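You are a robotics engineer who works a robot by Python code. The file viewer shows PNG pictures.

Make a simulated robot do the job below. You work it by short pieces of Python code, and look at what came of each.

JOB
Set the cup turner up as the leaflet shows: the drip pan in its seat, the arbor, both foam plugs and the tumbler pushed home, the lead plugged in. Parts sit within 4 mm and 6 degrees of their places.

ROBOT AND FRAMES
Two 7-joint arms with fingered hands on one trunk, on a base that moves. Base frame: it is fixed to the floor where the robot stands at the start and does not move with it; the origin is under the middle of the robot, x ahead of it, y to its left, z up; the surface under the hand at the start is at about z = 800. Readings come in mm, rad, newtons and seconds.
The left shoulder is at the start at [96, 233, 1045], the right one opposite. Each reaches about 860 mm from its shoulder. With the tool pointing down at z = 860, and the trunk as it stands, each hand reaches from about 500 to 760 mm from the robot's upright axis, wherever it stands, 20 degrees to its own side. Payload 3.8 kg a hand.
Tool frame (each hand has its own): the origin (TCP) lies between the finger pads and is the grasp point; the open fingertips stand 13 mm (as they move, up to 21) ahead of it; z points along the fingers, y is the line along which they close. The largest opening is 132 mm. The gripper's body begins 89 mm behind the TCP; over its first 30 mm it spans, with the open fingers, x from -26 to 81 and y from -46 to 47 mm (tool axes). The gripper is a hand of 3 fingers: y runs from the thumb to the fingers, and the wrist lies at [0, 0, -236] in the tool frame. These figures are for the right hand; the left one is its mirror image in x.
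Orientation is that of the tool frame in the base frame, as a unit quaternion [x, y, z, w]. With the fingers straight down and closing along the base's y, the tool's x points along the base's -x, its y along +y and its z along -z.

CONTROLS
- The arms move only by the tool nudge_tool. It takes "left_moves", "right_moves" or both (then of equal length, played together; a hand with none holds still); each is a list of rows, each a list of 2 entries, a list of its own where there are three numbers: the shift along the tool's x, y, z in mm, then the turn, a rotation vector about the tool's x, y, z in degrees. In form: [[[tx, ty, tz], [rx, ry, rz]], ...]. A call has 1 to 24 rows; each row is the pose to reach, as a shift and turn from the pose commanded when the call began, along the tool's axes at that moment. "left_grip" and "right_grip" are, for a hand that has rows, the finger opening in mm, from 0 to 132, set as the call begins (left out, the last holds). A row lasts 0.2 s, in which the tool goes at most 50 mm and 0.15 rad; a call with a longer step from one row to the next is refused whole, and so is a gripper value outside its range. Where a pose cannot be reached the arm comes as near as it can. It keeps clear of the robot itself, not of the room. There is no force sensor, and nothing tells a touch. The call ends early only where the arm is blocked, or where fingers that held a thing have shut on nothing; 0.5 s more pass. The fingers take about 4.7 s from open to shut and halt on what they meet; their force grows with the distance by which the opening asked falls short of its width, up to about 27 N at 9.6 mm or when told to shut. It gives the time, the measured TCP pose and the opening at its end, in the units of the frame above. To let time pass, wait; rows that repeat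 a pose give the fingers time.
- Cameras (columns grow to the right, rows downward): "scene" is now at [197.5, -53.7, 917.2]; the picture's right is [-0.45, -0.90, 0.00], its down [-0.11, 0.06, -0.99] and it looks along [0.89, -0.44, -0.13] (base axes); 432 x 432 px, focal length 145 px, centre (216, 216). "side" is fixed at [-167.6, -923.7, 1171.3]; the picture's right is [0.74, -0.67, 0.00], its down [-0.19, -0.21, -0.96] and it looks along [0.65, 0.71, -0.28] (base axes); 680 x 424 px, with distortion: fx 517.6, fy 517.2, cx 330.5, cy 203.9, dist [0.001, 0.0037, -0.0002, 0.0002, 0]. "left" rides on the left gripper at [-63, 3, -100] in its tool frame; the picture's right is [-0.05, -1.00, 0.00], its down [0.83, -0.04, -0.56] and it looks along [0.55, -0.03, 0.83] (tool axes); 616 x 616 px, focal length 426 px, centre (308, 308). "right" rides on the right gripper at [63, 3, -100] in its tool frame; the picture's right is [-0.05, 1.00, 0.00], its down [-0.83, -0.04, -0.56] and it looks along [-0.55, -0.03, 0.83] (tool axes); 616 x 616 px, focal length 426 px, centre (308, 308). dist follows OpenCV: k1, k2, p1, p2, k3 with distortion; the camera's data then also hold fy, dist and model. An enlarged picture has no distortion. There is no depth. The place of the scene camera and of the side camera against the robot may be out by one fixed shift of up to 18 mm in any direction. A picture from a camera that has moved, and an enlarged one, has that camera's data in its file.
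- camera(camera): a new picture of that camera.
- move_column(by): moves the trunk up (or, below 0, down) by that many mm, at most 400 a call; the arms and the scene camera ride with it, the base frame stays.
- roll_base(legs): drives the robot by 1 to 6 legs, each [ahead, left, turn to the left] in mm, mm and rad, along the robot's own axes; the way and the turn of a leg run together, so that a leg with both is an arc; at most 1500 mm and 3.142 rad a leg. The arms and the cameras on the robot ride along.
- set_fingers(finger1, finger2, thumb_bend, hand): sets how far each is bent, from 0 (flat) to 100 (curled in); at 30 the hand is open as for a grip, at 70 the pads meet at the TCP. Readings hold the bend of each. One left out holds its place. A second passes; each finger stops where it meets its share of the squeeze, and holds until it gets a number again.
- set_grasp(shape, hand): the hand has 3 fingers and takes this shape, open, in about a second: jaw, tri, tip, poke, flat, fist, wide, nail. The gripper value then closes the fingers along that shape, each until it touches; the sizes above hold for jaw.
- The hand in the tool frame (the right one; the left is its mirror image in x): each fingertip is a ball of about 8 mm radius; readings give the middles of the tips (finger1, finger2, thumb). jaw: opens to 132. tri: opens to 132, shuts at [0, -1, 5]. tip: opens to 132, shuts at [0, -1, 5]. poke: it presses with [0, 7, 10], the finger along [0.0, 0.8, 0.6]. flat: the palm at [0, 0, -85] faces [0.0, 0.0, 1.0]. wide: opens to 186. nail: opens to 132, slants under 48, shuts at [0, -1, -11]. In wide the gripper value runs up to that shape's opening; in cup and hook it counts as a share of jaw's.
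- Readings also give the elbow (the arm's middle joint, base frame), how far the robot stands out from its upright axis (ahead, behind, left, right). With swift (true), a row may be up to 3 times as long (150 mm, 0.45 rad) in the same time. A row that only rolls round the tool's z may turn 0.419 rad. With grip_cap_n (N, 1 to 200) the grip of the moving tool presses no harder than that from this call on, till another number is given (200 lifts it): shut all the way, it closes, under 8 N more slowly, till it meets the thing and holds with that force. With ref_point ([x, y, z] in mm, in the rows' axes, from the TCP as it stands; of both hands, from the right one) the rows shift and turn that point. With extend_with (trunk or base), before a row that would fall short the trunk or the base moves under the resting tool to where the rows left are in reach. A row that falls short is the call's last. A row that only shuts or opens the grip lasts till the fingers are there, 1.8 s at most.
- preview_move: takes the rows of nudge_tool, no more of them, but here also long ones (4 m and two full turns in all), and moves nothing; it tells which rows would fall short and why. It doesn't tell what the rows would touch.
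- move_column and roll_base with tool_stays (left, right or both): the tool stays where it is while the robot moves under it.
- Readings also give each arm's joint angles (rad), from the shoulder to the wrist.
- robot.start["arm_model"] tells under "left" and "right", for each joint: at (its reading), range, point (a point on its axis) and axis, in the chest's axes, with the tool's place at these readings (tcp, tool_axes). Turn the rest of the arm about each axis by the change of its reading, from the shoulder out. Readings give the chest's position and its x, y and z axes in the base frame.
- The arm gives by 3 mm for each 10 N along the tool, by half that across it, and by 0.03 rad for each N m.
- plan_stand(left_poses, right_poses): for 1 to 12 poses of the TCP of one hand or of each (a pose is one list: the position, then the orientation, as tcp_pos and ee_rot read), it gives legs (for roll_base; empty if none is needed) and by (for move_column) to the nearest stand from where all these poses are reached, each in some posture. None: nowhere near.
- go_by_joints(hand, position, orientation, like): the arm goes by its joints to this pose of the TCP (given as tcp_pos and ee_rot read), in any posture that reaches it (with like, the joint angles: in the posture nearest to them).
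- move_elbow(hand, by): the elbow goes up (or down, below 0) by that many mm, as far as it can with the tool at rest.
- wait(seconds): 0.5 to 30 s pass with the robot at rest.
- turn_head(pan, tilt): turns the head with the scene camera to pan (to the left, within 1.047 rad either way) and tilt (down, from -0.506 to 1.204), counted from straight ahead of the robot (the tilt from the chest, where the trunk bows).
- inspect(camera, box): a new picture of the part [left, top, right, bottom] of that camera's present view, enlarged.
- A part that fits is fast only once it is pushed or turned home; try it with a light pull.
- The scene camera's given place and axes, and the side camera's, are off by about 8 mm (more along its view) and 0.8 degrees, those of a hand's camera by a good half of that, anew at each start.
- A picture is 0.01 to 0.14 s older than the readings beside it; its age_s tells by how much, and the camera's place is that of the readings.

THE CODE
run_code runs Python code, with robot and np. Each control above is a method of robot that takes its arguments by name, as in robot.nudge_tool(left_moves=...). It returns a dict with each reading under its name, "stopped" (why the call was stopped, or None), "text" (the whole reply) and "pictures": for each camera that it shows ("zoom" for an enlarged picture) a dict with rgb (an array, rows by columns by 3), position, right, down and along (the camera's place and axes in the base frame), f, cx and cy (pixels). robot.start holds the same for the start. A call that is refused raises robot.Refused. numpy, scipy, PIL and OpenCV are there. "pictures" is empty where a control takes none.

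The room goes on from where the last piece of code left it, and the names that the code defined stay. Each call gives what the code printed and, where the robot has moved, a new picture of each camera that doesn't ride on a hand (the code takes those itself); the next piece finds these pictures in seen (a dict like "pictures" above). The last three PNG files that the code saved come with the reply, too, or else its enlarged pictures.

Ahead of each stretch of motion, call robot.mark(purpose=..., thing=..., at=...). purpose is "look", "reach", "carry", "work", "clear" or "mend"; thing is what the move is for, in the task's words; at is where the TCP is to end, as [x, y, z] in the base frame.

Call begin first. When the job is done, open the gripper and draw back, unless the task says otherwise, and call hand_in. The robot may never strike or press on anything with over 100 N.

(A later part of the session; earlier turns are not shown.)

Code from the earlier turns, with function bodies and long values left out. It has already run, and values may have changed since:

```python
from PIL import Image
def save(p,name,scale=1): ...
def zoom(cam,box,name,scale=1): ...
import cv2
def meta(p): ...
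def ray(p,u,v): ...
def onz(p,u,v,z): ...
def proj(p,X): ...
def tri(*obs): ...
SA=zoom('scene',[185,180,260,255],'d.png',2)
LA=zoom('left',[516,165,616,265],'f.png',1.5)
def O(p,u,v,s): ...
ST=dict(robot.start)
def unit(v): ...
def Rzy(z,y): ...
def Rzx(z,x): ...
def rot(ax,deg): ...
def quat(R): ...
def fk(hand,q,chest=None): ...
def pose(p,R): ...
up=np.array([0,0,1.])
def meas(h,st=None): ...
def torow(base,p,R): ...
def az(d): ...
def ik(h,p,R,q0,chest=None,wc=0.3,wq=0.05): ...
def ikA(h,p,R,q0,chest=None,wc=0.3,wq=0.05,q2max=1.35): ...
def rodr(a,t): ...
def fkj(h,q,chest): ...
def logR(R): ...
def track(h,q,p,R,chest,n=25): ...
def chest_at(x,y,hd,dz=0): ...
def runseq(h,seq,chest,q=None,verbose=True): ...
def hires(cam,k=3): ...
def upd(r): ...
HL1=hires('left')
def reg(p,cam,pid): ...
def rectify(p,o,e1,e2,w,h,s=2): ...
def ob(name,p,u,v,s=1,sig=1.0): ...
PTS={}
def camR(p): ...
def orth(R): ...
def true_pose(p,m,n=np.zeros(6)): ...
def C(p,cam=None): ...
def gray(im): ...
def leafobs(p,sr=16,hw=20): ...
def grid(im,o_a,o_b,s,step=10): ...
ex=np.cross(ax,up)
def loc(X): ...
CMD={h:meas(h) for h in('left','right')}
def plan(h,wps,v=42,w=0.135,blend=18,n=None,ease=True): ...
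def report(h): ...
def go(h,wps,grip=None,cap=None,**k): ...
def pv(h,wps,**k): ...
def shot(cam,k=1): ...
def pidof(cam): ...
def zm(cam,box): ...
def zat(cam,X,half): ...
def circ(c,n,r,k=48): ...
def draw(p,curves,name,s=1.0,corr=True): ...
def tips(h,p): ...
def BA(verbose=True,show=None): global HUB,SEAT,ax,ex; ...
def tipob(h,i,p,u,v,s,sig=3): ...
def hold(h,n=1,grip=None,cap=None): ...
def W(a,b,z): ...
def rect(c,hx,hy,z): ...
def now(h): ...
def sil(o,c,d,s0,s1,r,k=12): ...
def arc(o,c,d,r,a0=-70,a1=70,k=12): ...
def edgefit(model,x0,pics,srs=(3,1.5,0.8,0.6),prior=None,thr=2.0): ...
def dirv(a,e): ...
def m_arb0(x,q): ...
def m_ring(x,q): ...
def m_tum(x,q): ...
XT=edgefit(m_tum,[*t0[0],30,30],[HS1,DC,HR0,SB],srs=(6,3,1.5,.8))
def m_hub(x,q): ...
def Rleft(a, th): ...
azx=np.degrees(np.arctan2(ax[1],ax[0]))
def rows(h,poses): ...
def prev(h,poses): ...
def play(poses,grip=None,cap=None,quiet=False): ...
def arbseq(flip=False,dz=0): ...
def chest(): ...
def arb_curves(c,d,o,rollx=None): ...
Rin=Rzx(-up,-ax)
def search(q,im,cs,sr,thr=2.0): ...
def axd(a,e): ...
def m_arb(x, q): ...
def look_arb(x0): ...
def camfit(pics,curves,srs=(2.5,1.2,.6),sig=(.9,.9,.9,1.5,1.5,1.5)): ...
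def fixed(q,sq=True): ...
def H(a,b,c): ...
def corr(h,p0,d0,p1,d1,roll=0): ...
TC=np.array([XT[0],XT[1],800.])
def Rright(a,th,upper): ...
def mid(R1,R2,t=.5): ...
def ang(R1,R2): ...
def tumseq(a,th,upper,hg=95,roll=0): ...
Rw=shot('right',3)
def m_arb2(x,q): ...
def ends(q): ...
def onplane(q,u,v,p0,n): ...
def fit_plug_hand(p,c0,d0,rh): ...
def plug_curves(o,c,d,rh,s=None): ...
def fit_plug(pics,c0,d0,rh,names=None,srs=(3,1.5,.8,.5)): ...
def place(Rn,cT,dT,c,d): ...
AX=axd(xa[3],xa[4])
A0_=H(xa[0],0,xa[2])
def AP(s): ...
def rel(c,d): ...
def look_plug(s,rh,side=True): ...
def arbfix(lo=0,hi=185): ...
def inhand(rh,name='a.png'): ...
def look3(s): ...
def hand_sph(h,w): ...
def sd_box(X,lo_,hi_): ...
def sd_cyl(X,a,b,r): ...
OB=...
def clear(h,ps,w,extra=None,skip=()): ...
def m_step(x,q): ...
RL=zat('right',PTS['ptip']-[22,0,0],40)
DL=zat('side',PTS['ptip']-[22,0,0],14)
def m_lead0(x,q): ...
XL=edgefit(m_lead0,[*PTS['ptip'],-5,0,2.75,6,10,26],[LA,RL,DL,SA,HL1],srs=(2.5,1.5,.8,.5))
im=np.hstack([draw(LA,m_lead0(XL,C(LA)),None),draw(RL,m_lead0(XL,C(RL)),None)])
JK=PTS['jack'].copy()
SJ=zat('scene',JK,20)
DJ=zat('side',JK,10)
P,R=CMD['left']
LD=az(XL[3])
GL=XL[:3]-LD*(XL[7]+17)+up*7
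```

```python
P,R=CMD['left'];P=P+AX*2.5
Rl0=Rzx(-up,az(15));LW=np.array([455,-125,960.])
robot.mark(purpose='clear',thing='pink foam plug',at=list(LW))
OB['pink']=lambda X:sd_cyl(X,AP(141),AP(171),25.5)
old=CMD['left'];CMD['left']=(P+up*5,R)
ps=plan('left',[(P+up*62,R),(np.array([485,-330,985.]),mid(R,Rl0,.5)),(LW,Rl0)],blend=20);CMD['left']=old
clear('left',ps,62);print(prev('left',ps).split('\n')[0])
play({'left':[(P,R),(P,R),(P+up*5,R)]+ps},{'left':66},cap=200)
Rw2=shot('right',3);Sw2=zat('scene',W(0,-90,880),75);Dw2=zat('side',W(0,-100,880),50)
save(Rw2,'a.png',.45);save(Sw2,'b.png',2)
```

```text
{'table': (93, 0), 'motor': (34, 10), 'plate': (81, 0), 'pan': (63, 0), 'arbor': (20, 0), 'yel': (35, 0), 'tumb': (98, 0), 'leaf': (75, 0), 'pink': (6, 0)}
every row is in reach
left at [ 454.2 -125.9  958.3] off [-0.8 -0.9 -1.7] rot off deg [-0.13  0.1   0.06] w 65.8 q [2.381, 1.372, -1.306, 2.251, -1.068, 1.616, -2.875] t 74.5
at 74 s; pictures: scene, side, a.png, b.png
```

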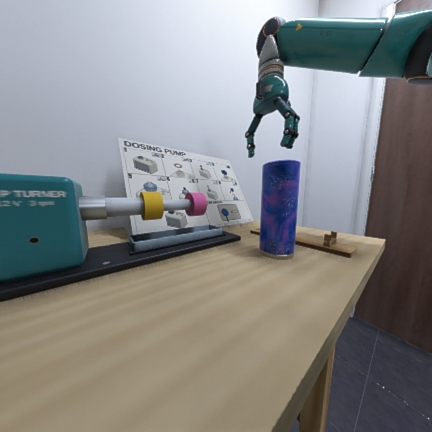

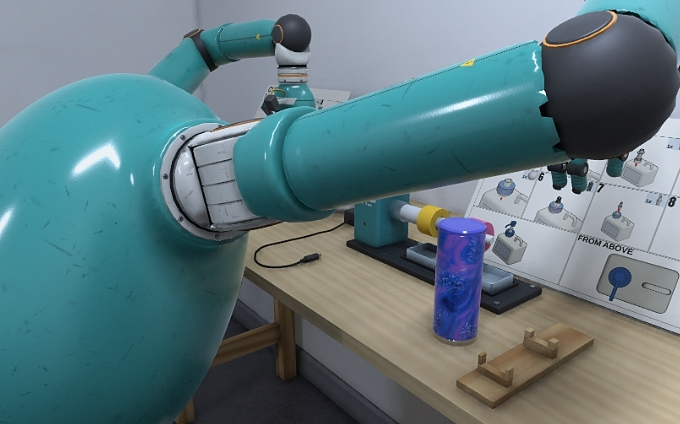

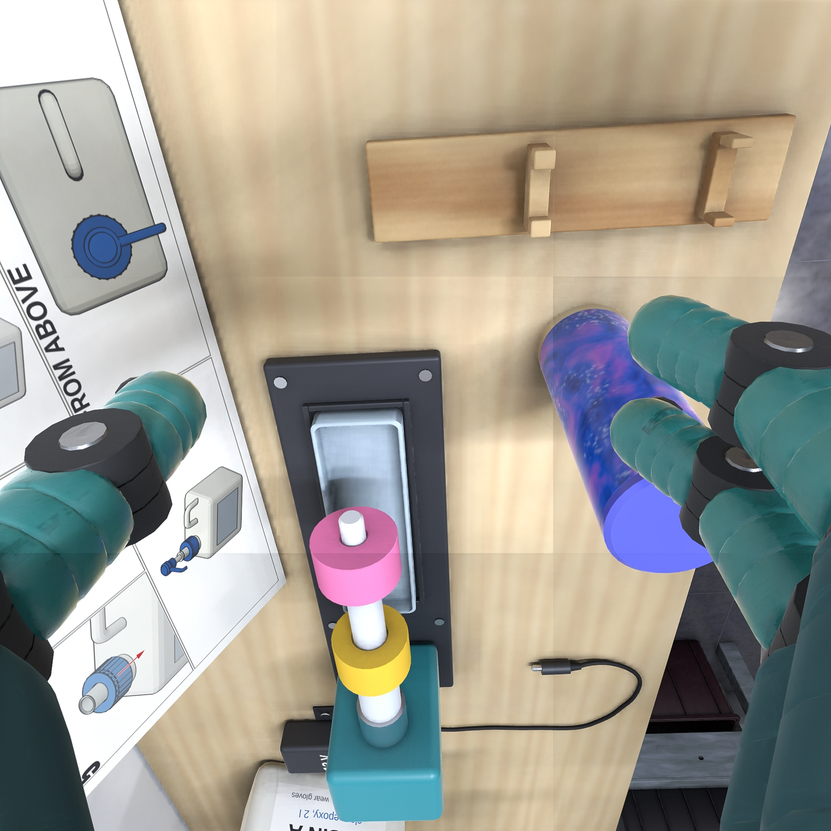

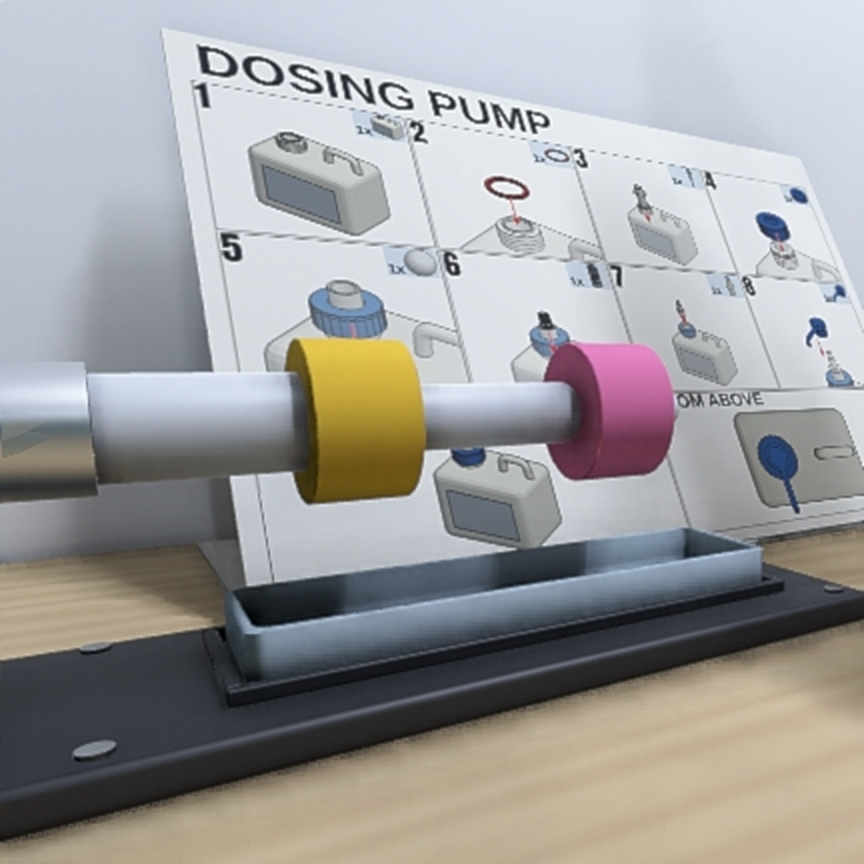

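```python
camfit([Rw2],arbfix(0,47));camfit([Sw2],arbfix(0,47))
for s,rh in((65.5,11.2),(155.7,7.35)):
    c,d=fit_plug([Rw2,Sw2],AP(s),AX,rh,srs=(1.5,.8,.5));rel(c,d)
Hm=cv2.getPerspectiveTransform(np.float32([[200,538],[239,375],[709,580],[738,391]]),np.float32([loc(PTS[k])[:2] for k in('s1','s2','s3','s4')]))
print('leaflet: hub face, mouth, end',cv2.perspectiveTransform(np.float32([[[237,423],[222,488],[310,407],[287,514],[634,423],[615,538]]]),Hm)[0].round(1))
THT=78;hg=92
Rg=Rright(-98,THT,True);GT=TC+up*hg-Rg[:,2]*3
Ri=Rright(azx,90-THT,False)
w=[(GT+[10,8,112],mid(Rin,Rg,.9)),(GT+up*55,Rg)]
ps=plan('right',w+[(GT,Rg)]);clear('right',ps,84);print(prev('right',ps).split('\n')[0])
w2=[(GT+[8,-8,35],Rg),(np.array([430,-635,935.]),mid(Rg,Ri,.55)),(AP(205+hg)+[-12,0,10],Ri),(AP(192+hg)+up*3,Ri)]
print(prev('right',w+[(GT,Rg)]+w2+[(AP(110+hg)+up*3,Ri),(AP(28+hg)+up*3,Ri)]).split('\n')[0])
runseq('right',[(str(i),p,R) for i,(p,R) in enumerate(w+[(GT,Rg)]+w2)],chest(),np.array(ST['right_joint angles']));
```

```text
cam right@74.5 [-0.3 -0.2  0.8  2.1  0.8 -1.7] n 90 med 0.04
cam scene@74.5 [ 1.1 -0.3 -0.2 -1.1 -0.   0.8] n 83 med 0.13
fit n 126 med 0.23 inl 0.78
middle at s=65.4  off ex -0.05 z -0.27  yaw 0.09 pitch 1.25
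fit n 129 med 0.28 inl 0.57
middle at s=155.6  off ex -0.08 z -0.83  yaw 1.53 pitch 0.92
leaflet: hub face, mouth, end [[  18.1   -0.1]
 [ -17.8   -0.3]
 [  28.6  -36.8]
 [ -29.2  -37.4]
 [  27.2 -192. ]
 [ -29.2 -192.3]]
{'table': (65, 12), 'motor': (56, 12), 'plate': (79, 12), 'pan': (80, 12), 'arbor': (72, 12), 'yel': (82, 12), 'tumb': (11, 10), 'leaf': (171, 0), 'pink': (61, 12)}
every row is in reach
every row is in reach
   right 0 [ 2.94  0.8  -2.23  2.27 -1.1   1.99  1.5 ] err 40.5 marg 0.02 elb [ 333. -549. 1286.] wr [ 406. -340. 1085.]
   right 1 [ 2.74  0.66 -2.28  2.29 -1.14  1.97  1.72] err 4.1 marg 0.02 elb [ 385. -519. 1235.] wr [ 398. -339.  997.]
   right 2 [ 2.61  0.57 -2.33  2.24 -1.19  1.88  1.8 ] err 0.0 marg 0.05 elb [ 413. -500. 1194.] wr [ 398. -339.  942.]
   right 3 [ 2.7   0.65 -2.32  2.26 -1.19  1.94  1.72] err 0.0 marg 0.07 elb [ 394. -518. 1222.] wr [ 406. -347.  977.]
   right 4 [ 2.52  1.55 -1.76  2.19 -1.44  1.88  1.03] err 0.0 marg 0.07 elb [ 248. -747. 1169.] wr [ 445. -523. 1143.]
   right 5 [ 2.06  1.73 -1.41  1.81 -1.13  1.47  0.48] err 0.0 marg 0.14 elb [ 204. -779. 1120.] wr [ 489. -690. 1127.]
   right 6 [ 1.96  1.67 -1.3   1.79 -1.16  1.47  0.52] err 0.0 marg 0.53 elb [ 221. -777. 1110.] wr [ 502. -677. 1120.]
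at 74 s; pictures: scene, side
```

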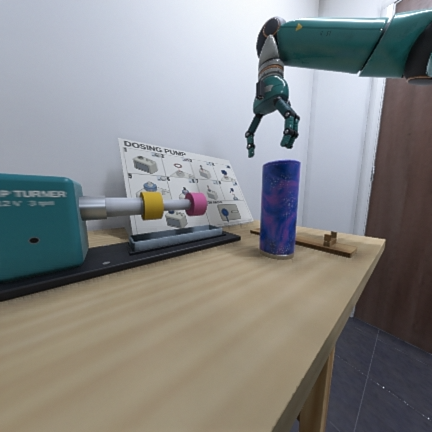

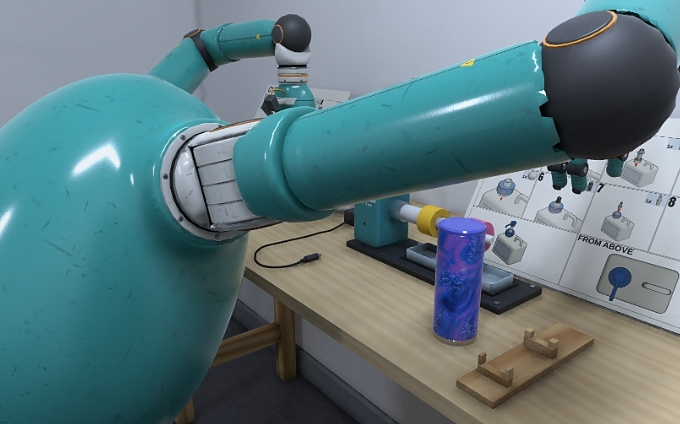

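```python
THT=70
Rg=Rright(-100,THT,True);GT=TC+up*hg-Rg[:,2]*3;Ri=Rright(azx,90-THT,False)
w=[(GT+[10,8,108],mid(Rin,Rg,.85)),(GT+up*40,Rg)]
ps=plan('right',w);clear('right',ps+[(GT,Rg)],84);t=prev('right',ps+[(GT,Rg)]).split('\n')[0];print(t)
if t.startswith('every'):
    robot.mark(purpose='reach',thing='tumbler',at=list(GT))
    play({'right':ps},{'right':86})
    Rt1=shot('right',2);draw(Rt1,m_tum(XT,C(Rt1)),'a.png',.65)
    z=zat('side',GT+up*30,70);draw(z,tips('right',z),'b.png',1.2)
```

```text
{'table': (72, 11), 'motor': (64, 11), 'plate': (81, 11), 'pan': (82, 11), 'arbor': (72, 11), 'yel': (85, 11), 'tumb': (11, 9), 'leaf': (172, 0), 'pink': (63, 11)}
every row is in reach
right at [ 365.6 -567.8  933.9] off [-0.4  0.5  0.9] rot off deg [-0.1   0.16 -0.11] w 85.4 q [2.721, 0.784, -2.21, 2.295, -1.157, 1.951, 1.705] t 77.1
at 77 s; pictures: scene, side, a.png, b.png
```

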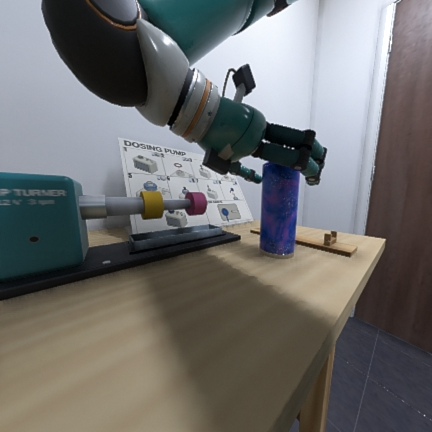

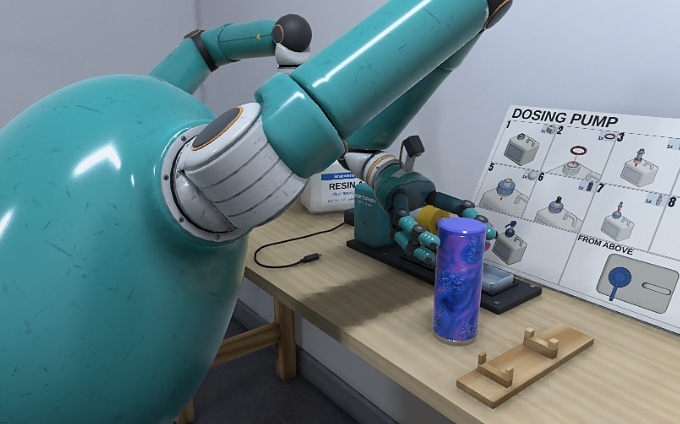

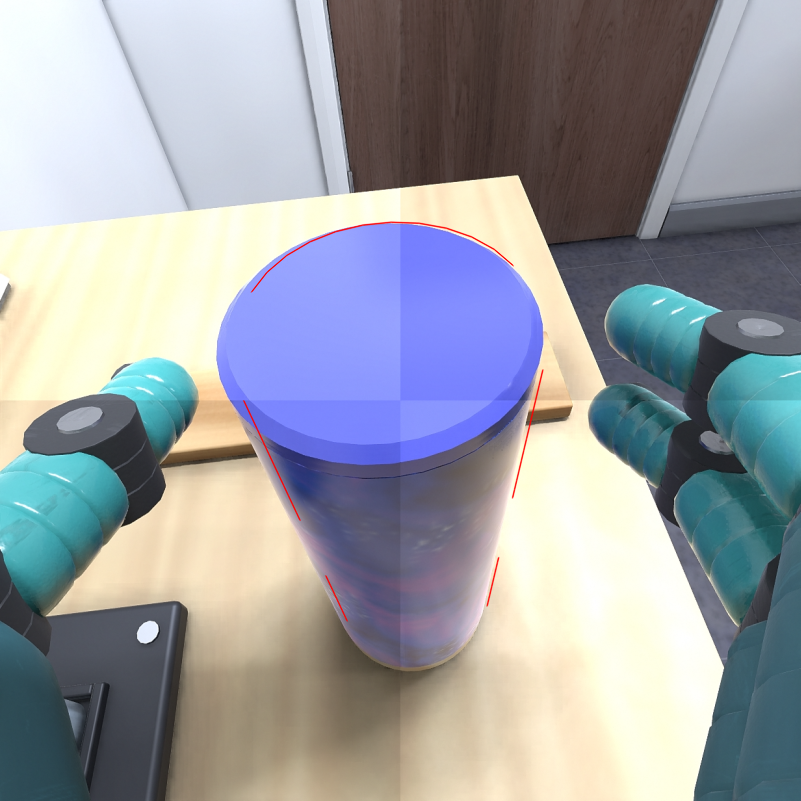

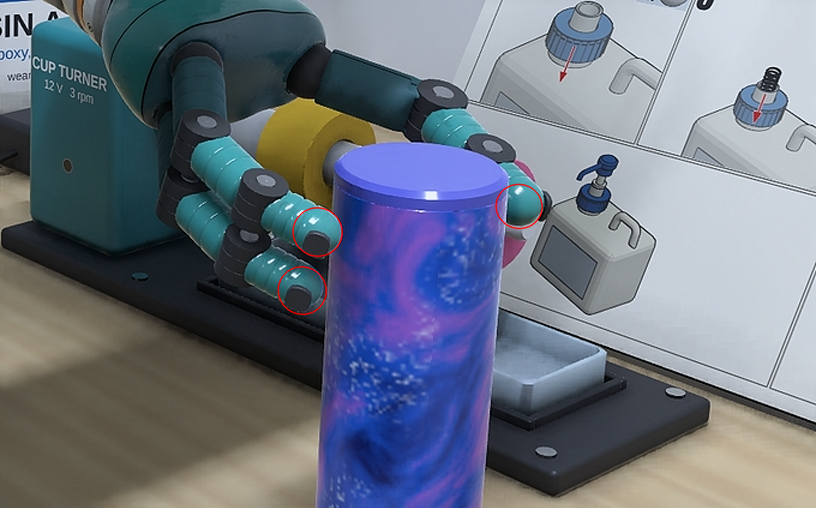

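```python
GT=GT+[0.8,-0.5,0]
robot.mark(purpose='reach',thing='tumbler',at=list(GT))
go('right',[(GT,Rg)],grip=72,v=22)
hold('right',1,grip=0,cap=200)
print(ST['right_fingertips'])
LT=156.6
def tum_curves(o,m,d,s=None):
    # m middle of the mouth, d from the base to the mouth
    e=m-d*LT;s=(o-m)@d if s is None else s
    cs=sil(o,m,-d,10,148,29.13,30)
    if s>0: cs+=[arc(o,m,d,29.13,-80,80)]
    else: cs+=[arc(o,m,d,29.0,-60,60)]
    if s<-LT-3: cs+=[arc(o,e,d,26.6,110,250)]
    else: cs+=[arc(o,e+d*2.5,d,29.1,-60,60)]
    return cs
def fit_tum(pics,m0,d0,names=None,srs=(3,1.5,.8,.5)):
    a=unit(np.cross(d0,[1,0,0.01]));b=np.cross(d0,a)
    m=lambda x,q:tum_curves(q['position'],x[:3],unit(d0+a*np.radians(x[3])+b*np.radians(x[4])),(q['position']-m0)@d0)
    x=edgefit(m,[*m0,0,0],pics,srs=srs)
    for p,n in zip(pics,names or []): draw(p,m(x,C(p)),n,860/p['rgb'].shape[1])
    return x[:3],unit(d0+a*np.radians(x[3])+b*np.radians(x[4]))
Rt2=shot('right',2);St2=zat('scene',TC+up*80,60);Dt2=zat('side',TC+up*80,72)
m,d=fit_tum([Rt2,St2,Dt2],TC,-up,['a.png','b.png','c.png']);print(m,d)
```

```text
right at [ 365.4 -567.3  894.6] off [-1.4  1.5  1.6] rot off deg [ 0.13  0.14 -0.11] w 75.4 q [2.618, 0.726, -2.231, 2.272, -1.206, 1.895, 1.772] t 78.0
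right at [ 365.4 -567.5  894.5] off [-1.4  1.3  1.5] rot off deg [0.24 0.11 0.01] w 50.7 q [2.618, 0.728, -2.231, 2.272, -1.208, 1.894, 1.77] t 79.6
[[12.2, 31.9, 4.1], [-11.9, 32.0, 4.9], [0.0, -35.6, 4.2]]
fit n 229 med 0.18 inl 0.76
[ 365.877 -569.938  800.094] [ 0.006  0.001 -1.   ]
at 80 s; pictures: scene, side, a.png, b.png, c.png
```

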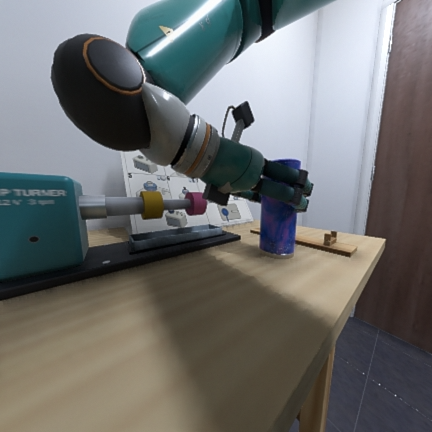

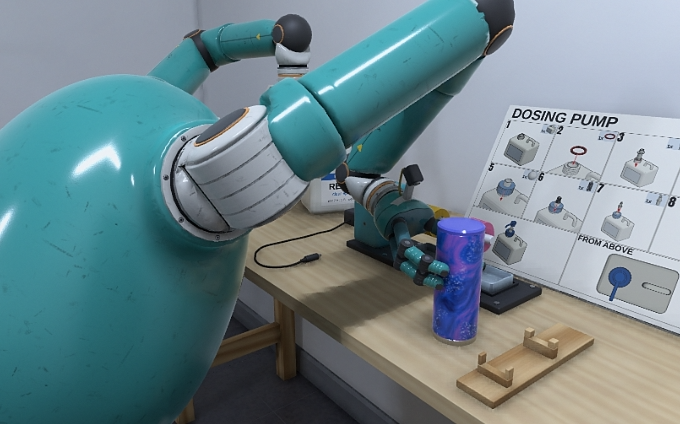

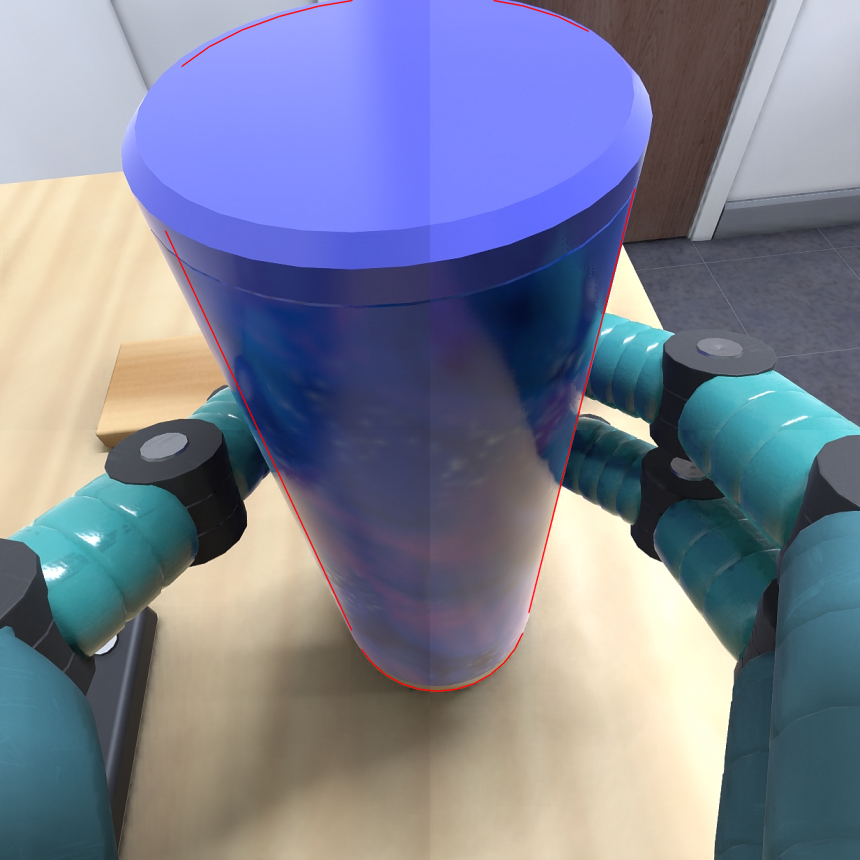

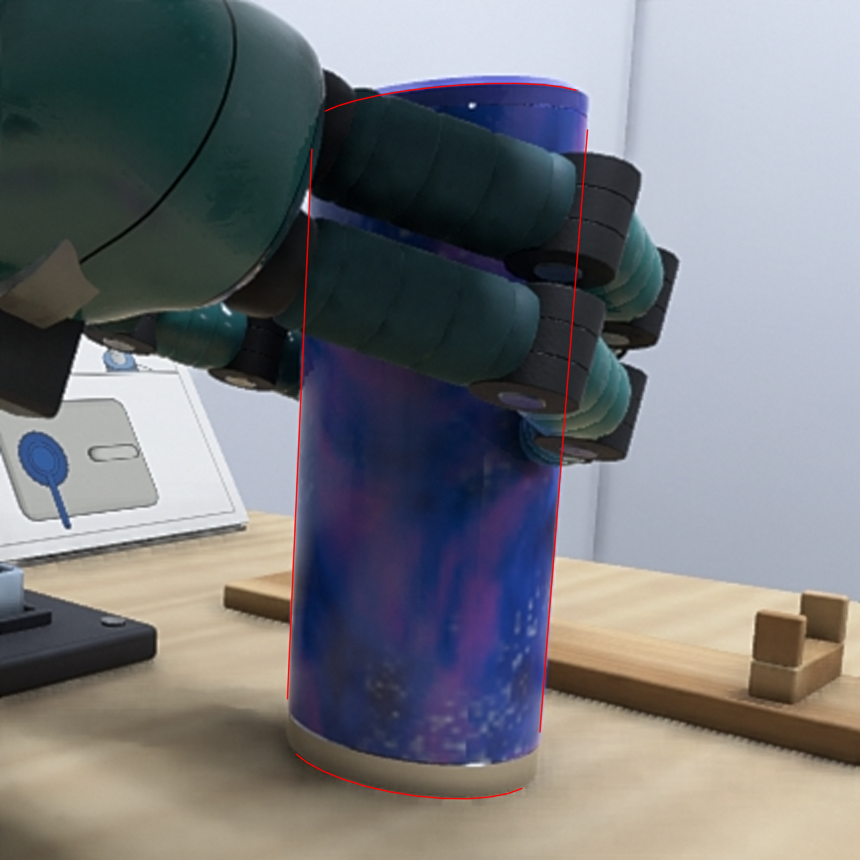

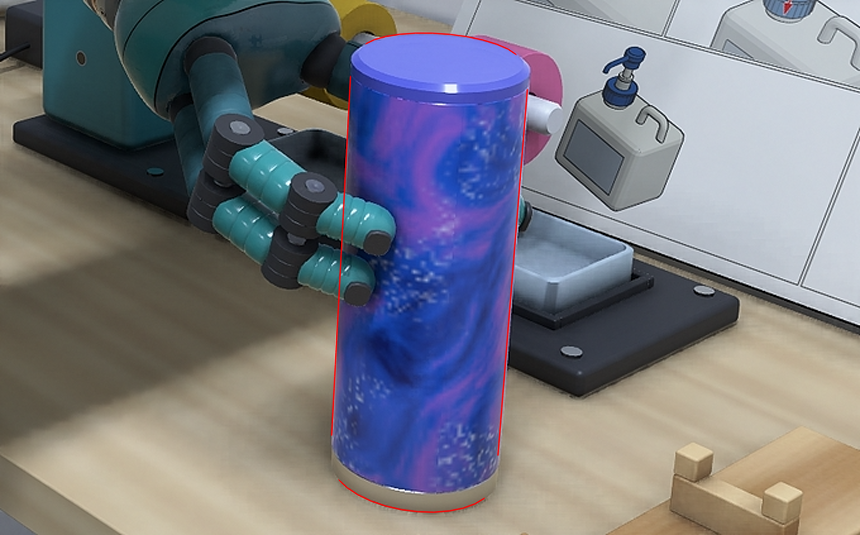

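```python
P,R=meas('right');mT=R.T@(m-P);dTt=R.T@d;print(mT,dTt)
Pt,Rt=place(Ri,mT,dTt,AP(183)-up*0.8,AX);print(loc(Pt))
w=[(GT+[6,-8,38],Rg),(np.array([432,-640,935.]),mid(Rg,Rt,.55)),(Pt-AX*32+[-8,0,6],Rt),(Pt-AX*20,Rt),(Pt,Rt)]
ps=plan('right',w,blend=14)
ex_=[mT-dTt*s+rot(dTt,a)@unit(np.cross(dTt,[0,1,0]))*29 for s in(0,80,157) for a in range(0,360,30)]
clear('right',ps,51,(ex_,np.ones(len(ex_))*.5),skip=('tumb',));t=prev('right',ps).split('\n')[0];print(t)
if t.startswith('every'):
    robot.mark(purpose='carry',thing='tumbler',at=list(Pt))
    play({'right':ps})
    Rt3=shot('right',2);save(Rt3,'a.png',.7);St3=zat('scene',AP(190),60);save(St3,'b.png',2);Dt3=zat('side',AP(210),70);save(Dt3,'c.png',1.4)
```

```text
[-87.787  -1.141  34.797] [-0.939 -0.008  0.344]
[   0.229 -277.401    2.088]
{'table': (20, 0), 'motor': (75, 0), 'plate': (35, 5), 'pan': (25, 14), 'arbor': (17, 14), 'yel': (93, 0), 'leaf': (72, 14), 'pink': (12, 14)}
every row is in reach
right at [ 506.8 -618.4  887.9] off [-0.1  2.7  0.6] rot off deg [-0.13 -0.03  0.13] w 50.5 q [2.403, 1.691, -1.88, 1.749, -0.955, 1.312, 0.351] t 83.1
at 83 s; pictures: scene, side, a.png, b.png, c.png
```

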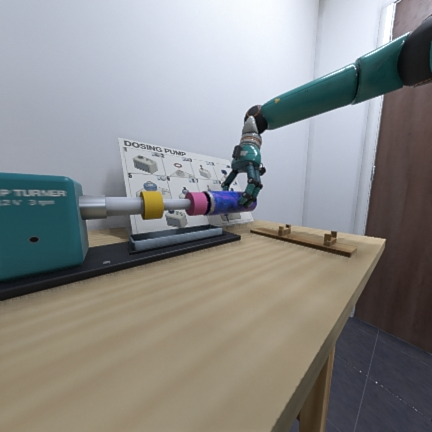

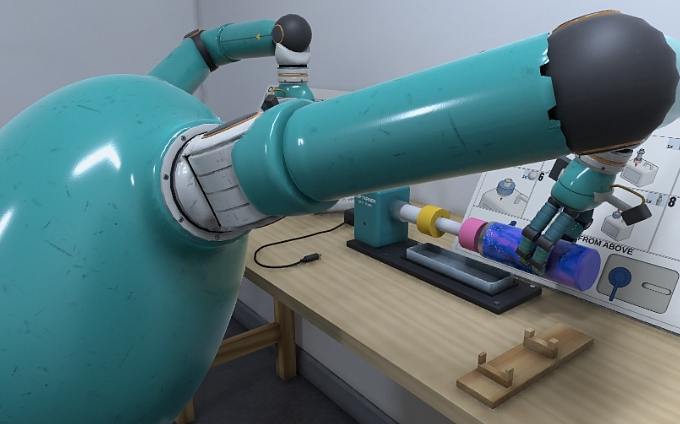

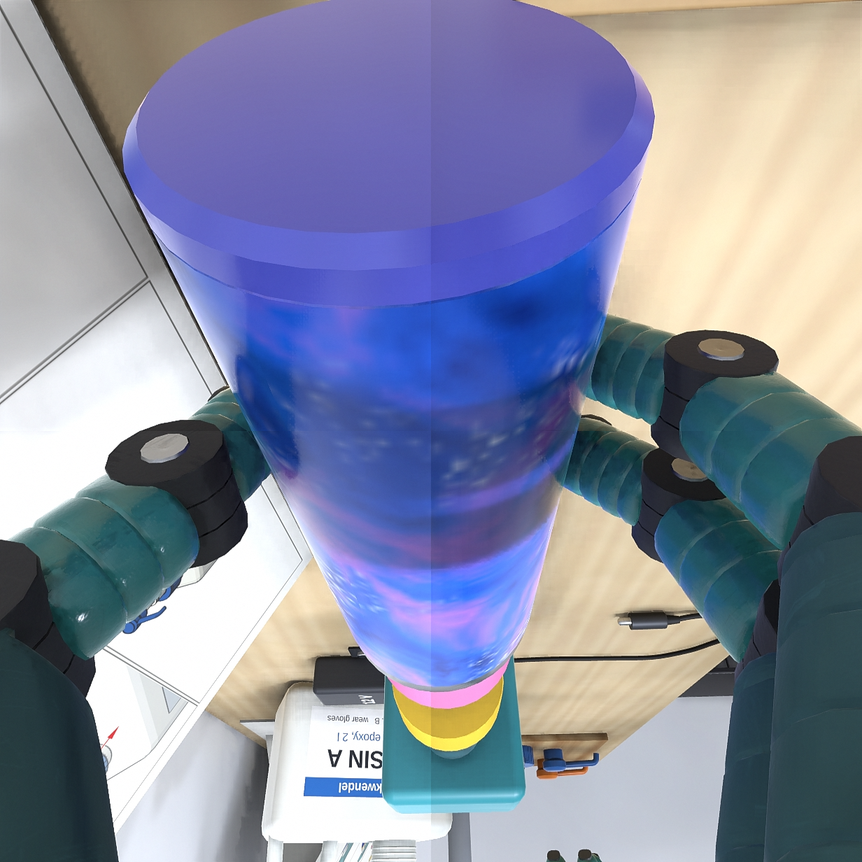

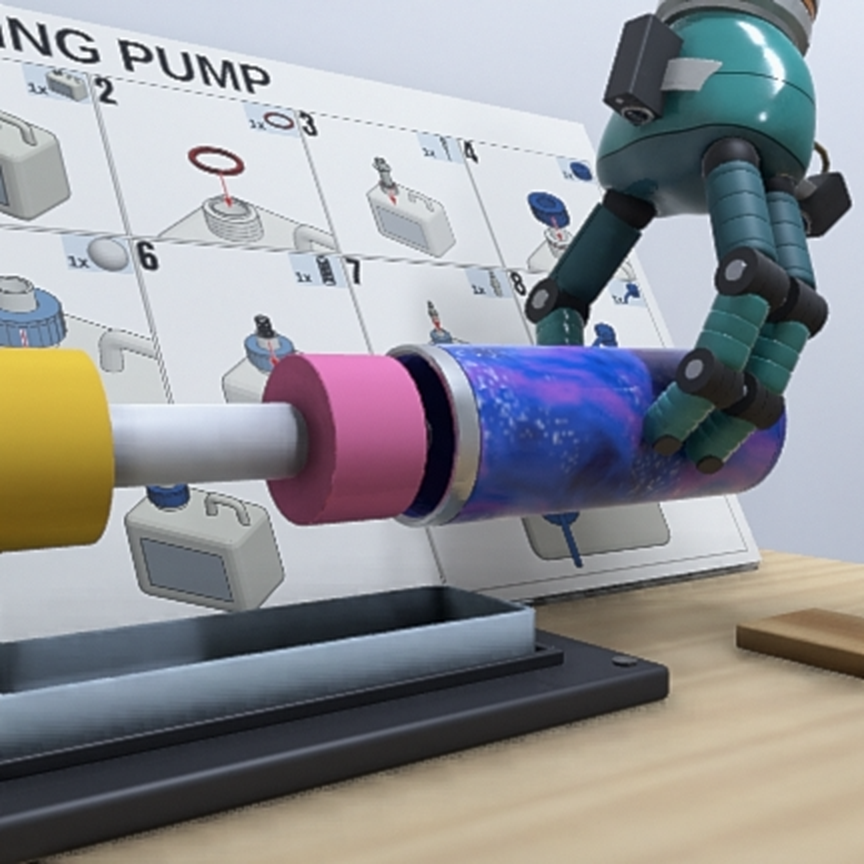

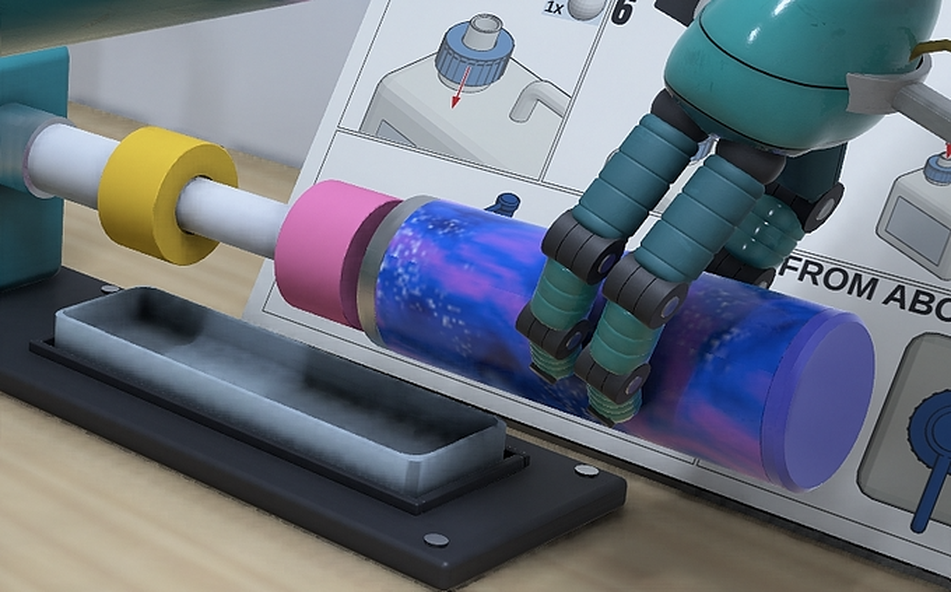

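```python
def plugsfix(pink=True):
    def f(q):
        o=q['position'];cs=[]
        for s in ([65.4,155.7] if pink else [65.4]):
            c=AP(s)
            if q['cam']=='right': cs+=[arc(o,c+AX*14.5,AX,25.35,-55 if s>100 else -75,55 if s>100 else 75,20)]
            else: cs+=sil(o,c,AX,-12,12,25.45,10)+[arc(o,c+AX*14.5,AX,25.35),arc(o,c-AX*14.5,AX,25.35)]
        if q['cam']!='right': cs+=sil(o,A0_,-AX,3,40,15)+sil(o,A0_,-AX,98,128,11)*pink+[arc(o,PTS[k],up,4,95,265,8) for k in('s1','s3')]
        return cs
    return f
def look_tum(s,pink=True):
    R1_=shot('right',2);R2_=zat('right',AP(s-20)+up*15,75);S1_=zat('scene',AP(s),60);S2_=zat('scene',AP(s),24);D1_=zat('side',AP(s+30),70);D2_=zat('side',AP(s),32)
    for p in(D1_,D2_): p['pid']='Dloc'
    camfit([R2_],plugsfix(pink));camfit([S1_,S2_],plugsfix(pink));camfit([D1_,D2_],plugsfix(pink),srs=(1.2,.6),sig=(.5,.5,.5,.5,.5,.5))
    m,d=fit_tum([R2_,S2_,D1_,R1_,S1_,D2_],AP(s),AX);rel(m,d)
    for p,n in((R2_,'a.png'),(S2_,'b.png'),(D1_,'c.png')): draw(p,plugsfix(pink)(C(p))+tum_curves(C(p)['position'],m,d),n,860/p['rgb'].shape[1])
    return m,d
m,d=look_tum(181)
```

```text
cam right@83.1 [-0.5  0.4 -0.2 -0.6  0.2  0.1] n 40 med 0.03
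cam scene@83.1 [ 0.2  0.3  0.  -1.3 -0.1  0.7] n 152 med 0.1
cam Dloc [-0.  -0.1  0.3 -0.5 -0.1  0.2] n 204 med 0.07
fit n 328 med 0.18 inl 0.78
middle at s=180.6  off ex 0.82 z -0.08  yaw -0.20 pitch -0.51
at 83 s; pictures: a.png, b.png, c.png
```

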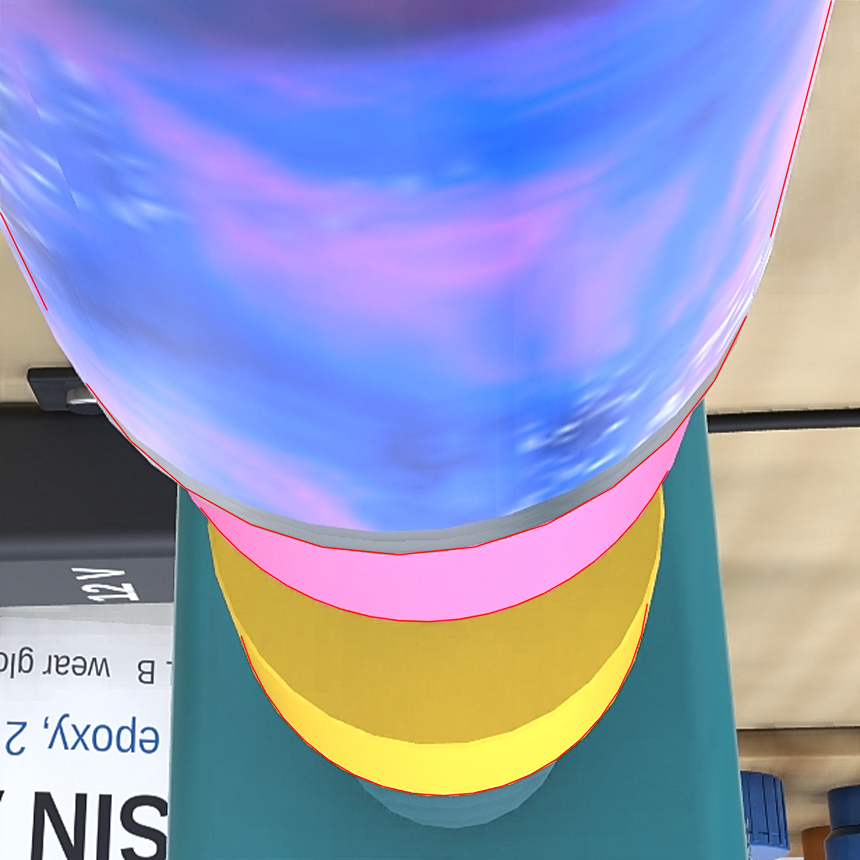

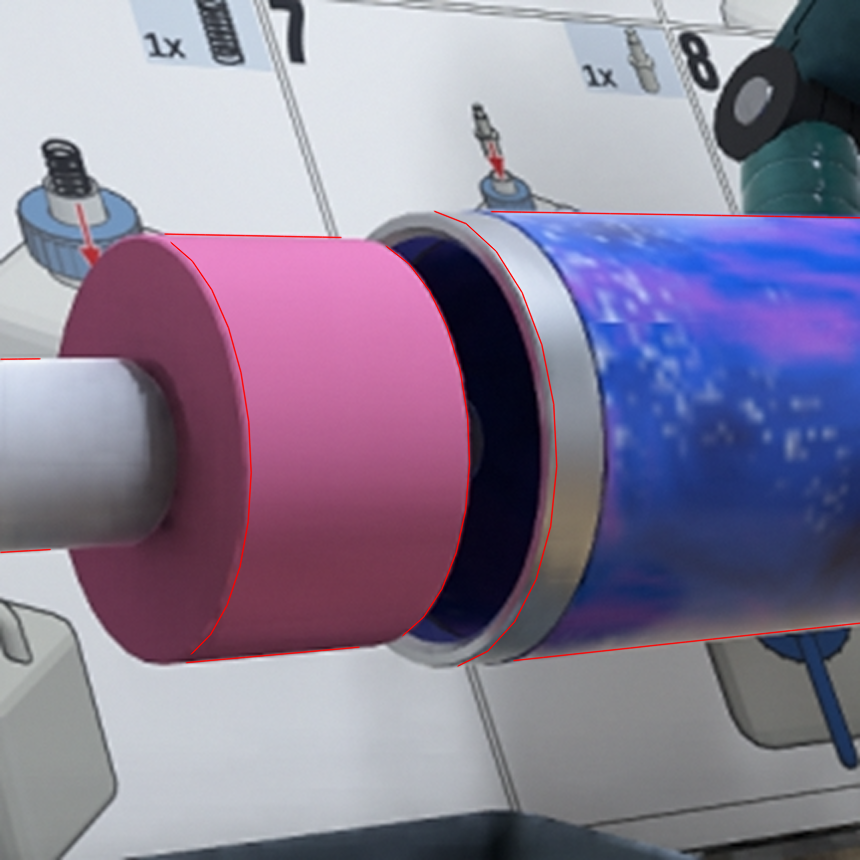

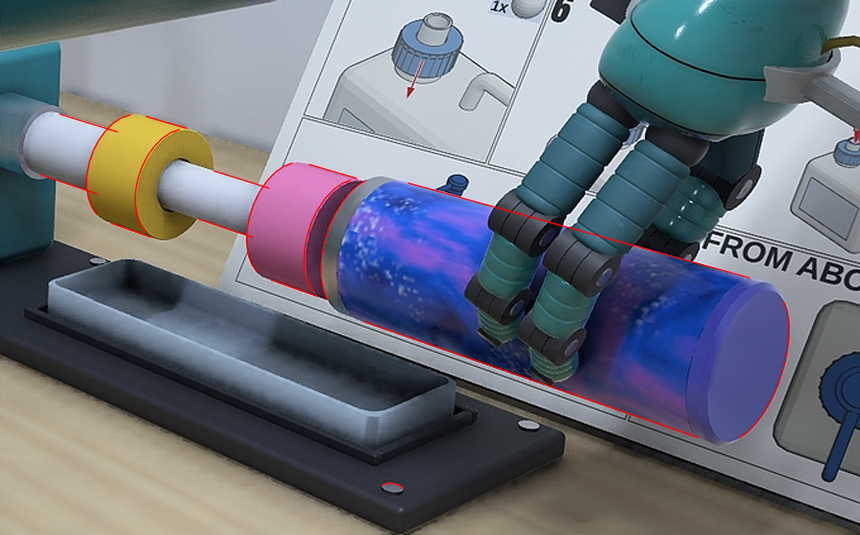

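```python
P,R=corr('right',m,d,AP(174),AX)
robot.mark(purpose='work',thing='tumbler',at=list(P+AX*137))
print(prev('right',[(P+AX*s,R) for s in(0,30,60,90,120,142)]).split('\n')[0])
play({'right':[(P+AX*s,R) for s in(-2,1,5,12,20)]})
m,d=look_tum(154,pink=False)
```

```text
every row is in reach
right at [ 509.5 -593.   887. ] off [1.4 1.6 0.5] rot off deg [ 0.01 -0.07 -0.26] w 50.5 q [2.436, 1.665, -1.918, 1.801, -0.948, 1.257, 0.417] t 84.4
cam right@84.4 [-0.9  0.2  0.2  0.2  0.2  0.7] n 20 med 0.04
cam scene@84.4 [ 0.1  0.2  0.1  0.7 -0.3  0.2] n 53 med 0.12
cam Dloc [-0.2 -0.   0.1  0.   0.   0.1] n 107 med 0.08
fit n 316 med 0.16 inl 0.75
middle at s=154.6  off ex 0.47 z -1.06  yaw 0.52 pitch 0.21
at 84 s; pictures: scene, side, a.png, b.png, c.png
```

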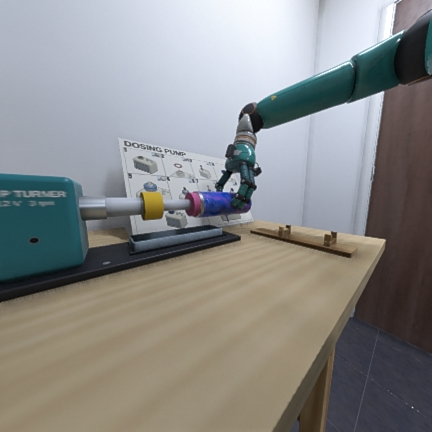

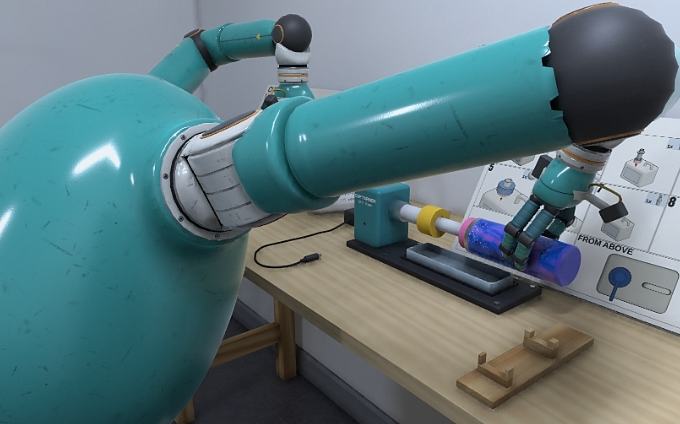

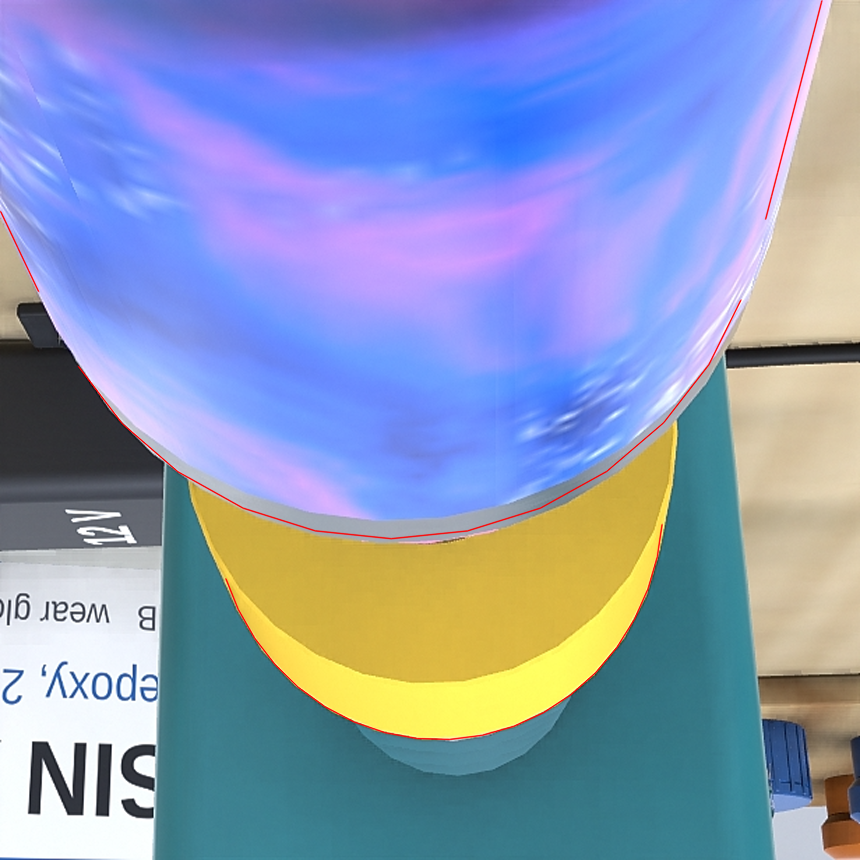

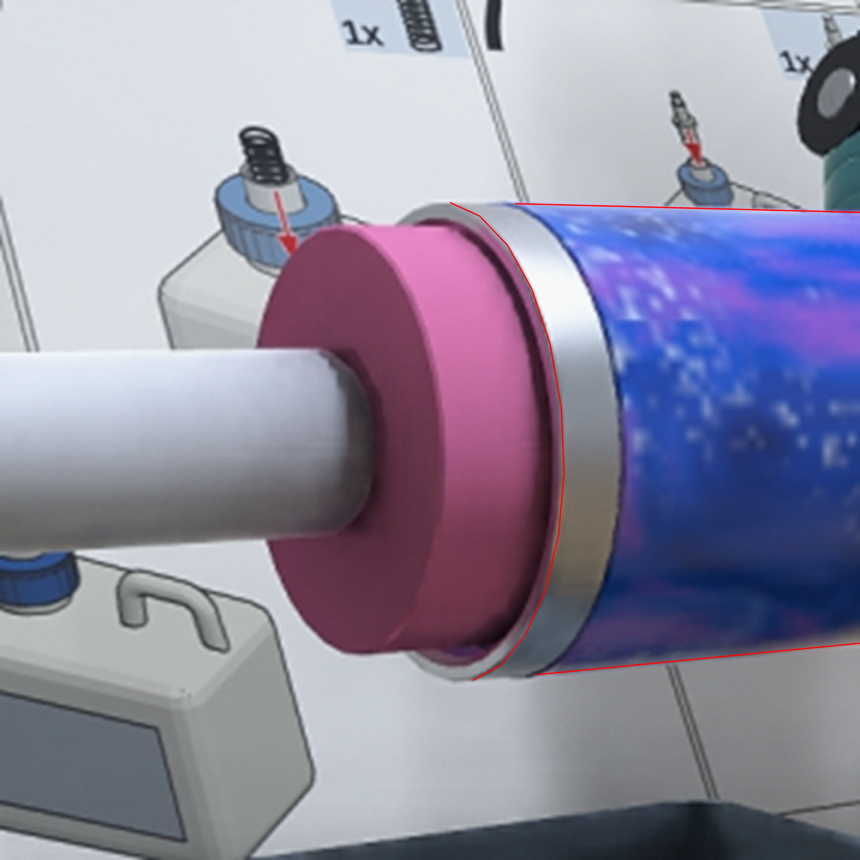

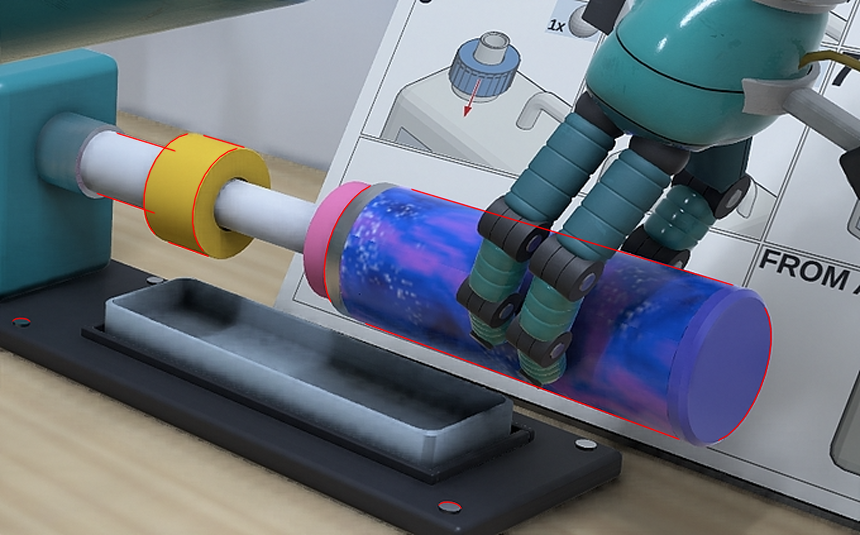

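```python
P,R=CMD['right'];P=P+up*0.6-ex*0.3
robot.mark(purpose='work',thing='tumbler',at=list(P+AX*117))
play({'right':[(P+AX*s,R) for s in(10,28,46,60,68)]})
m,d=look_tum(86.5,pink=False)
```

```text
right at [ 514.4 -525.7  887.7] off [0.6 1.1 0.7] rot off deg [-0.07 -0.02 -0.08] w 50.5 q [2.436, 1.559, -1.873, 1.894, -0.969, 1.175, 0.606] t 85.8
cam right@85.8 [-0.9  0.  -0.7 -0.5  0.2  0.6] n 19 med 0.07
cam scene@85.8 [ 0.3  0.4 -0.1 -0.9  0.1  0.5] n 116 med 0.12
cam Dloc [-0.   0.   0.1 -0.1 -0.   0.1] n 133 med 0.09
fit n 299 med 0.15 inl 0.77
middle at s=86.9  off ex 0.34 z 0.44  yaw 0.31 pitch 0.11
at 86 s; pictures: scene, side, a.png, b.png, c.png
```

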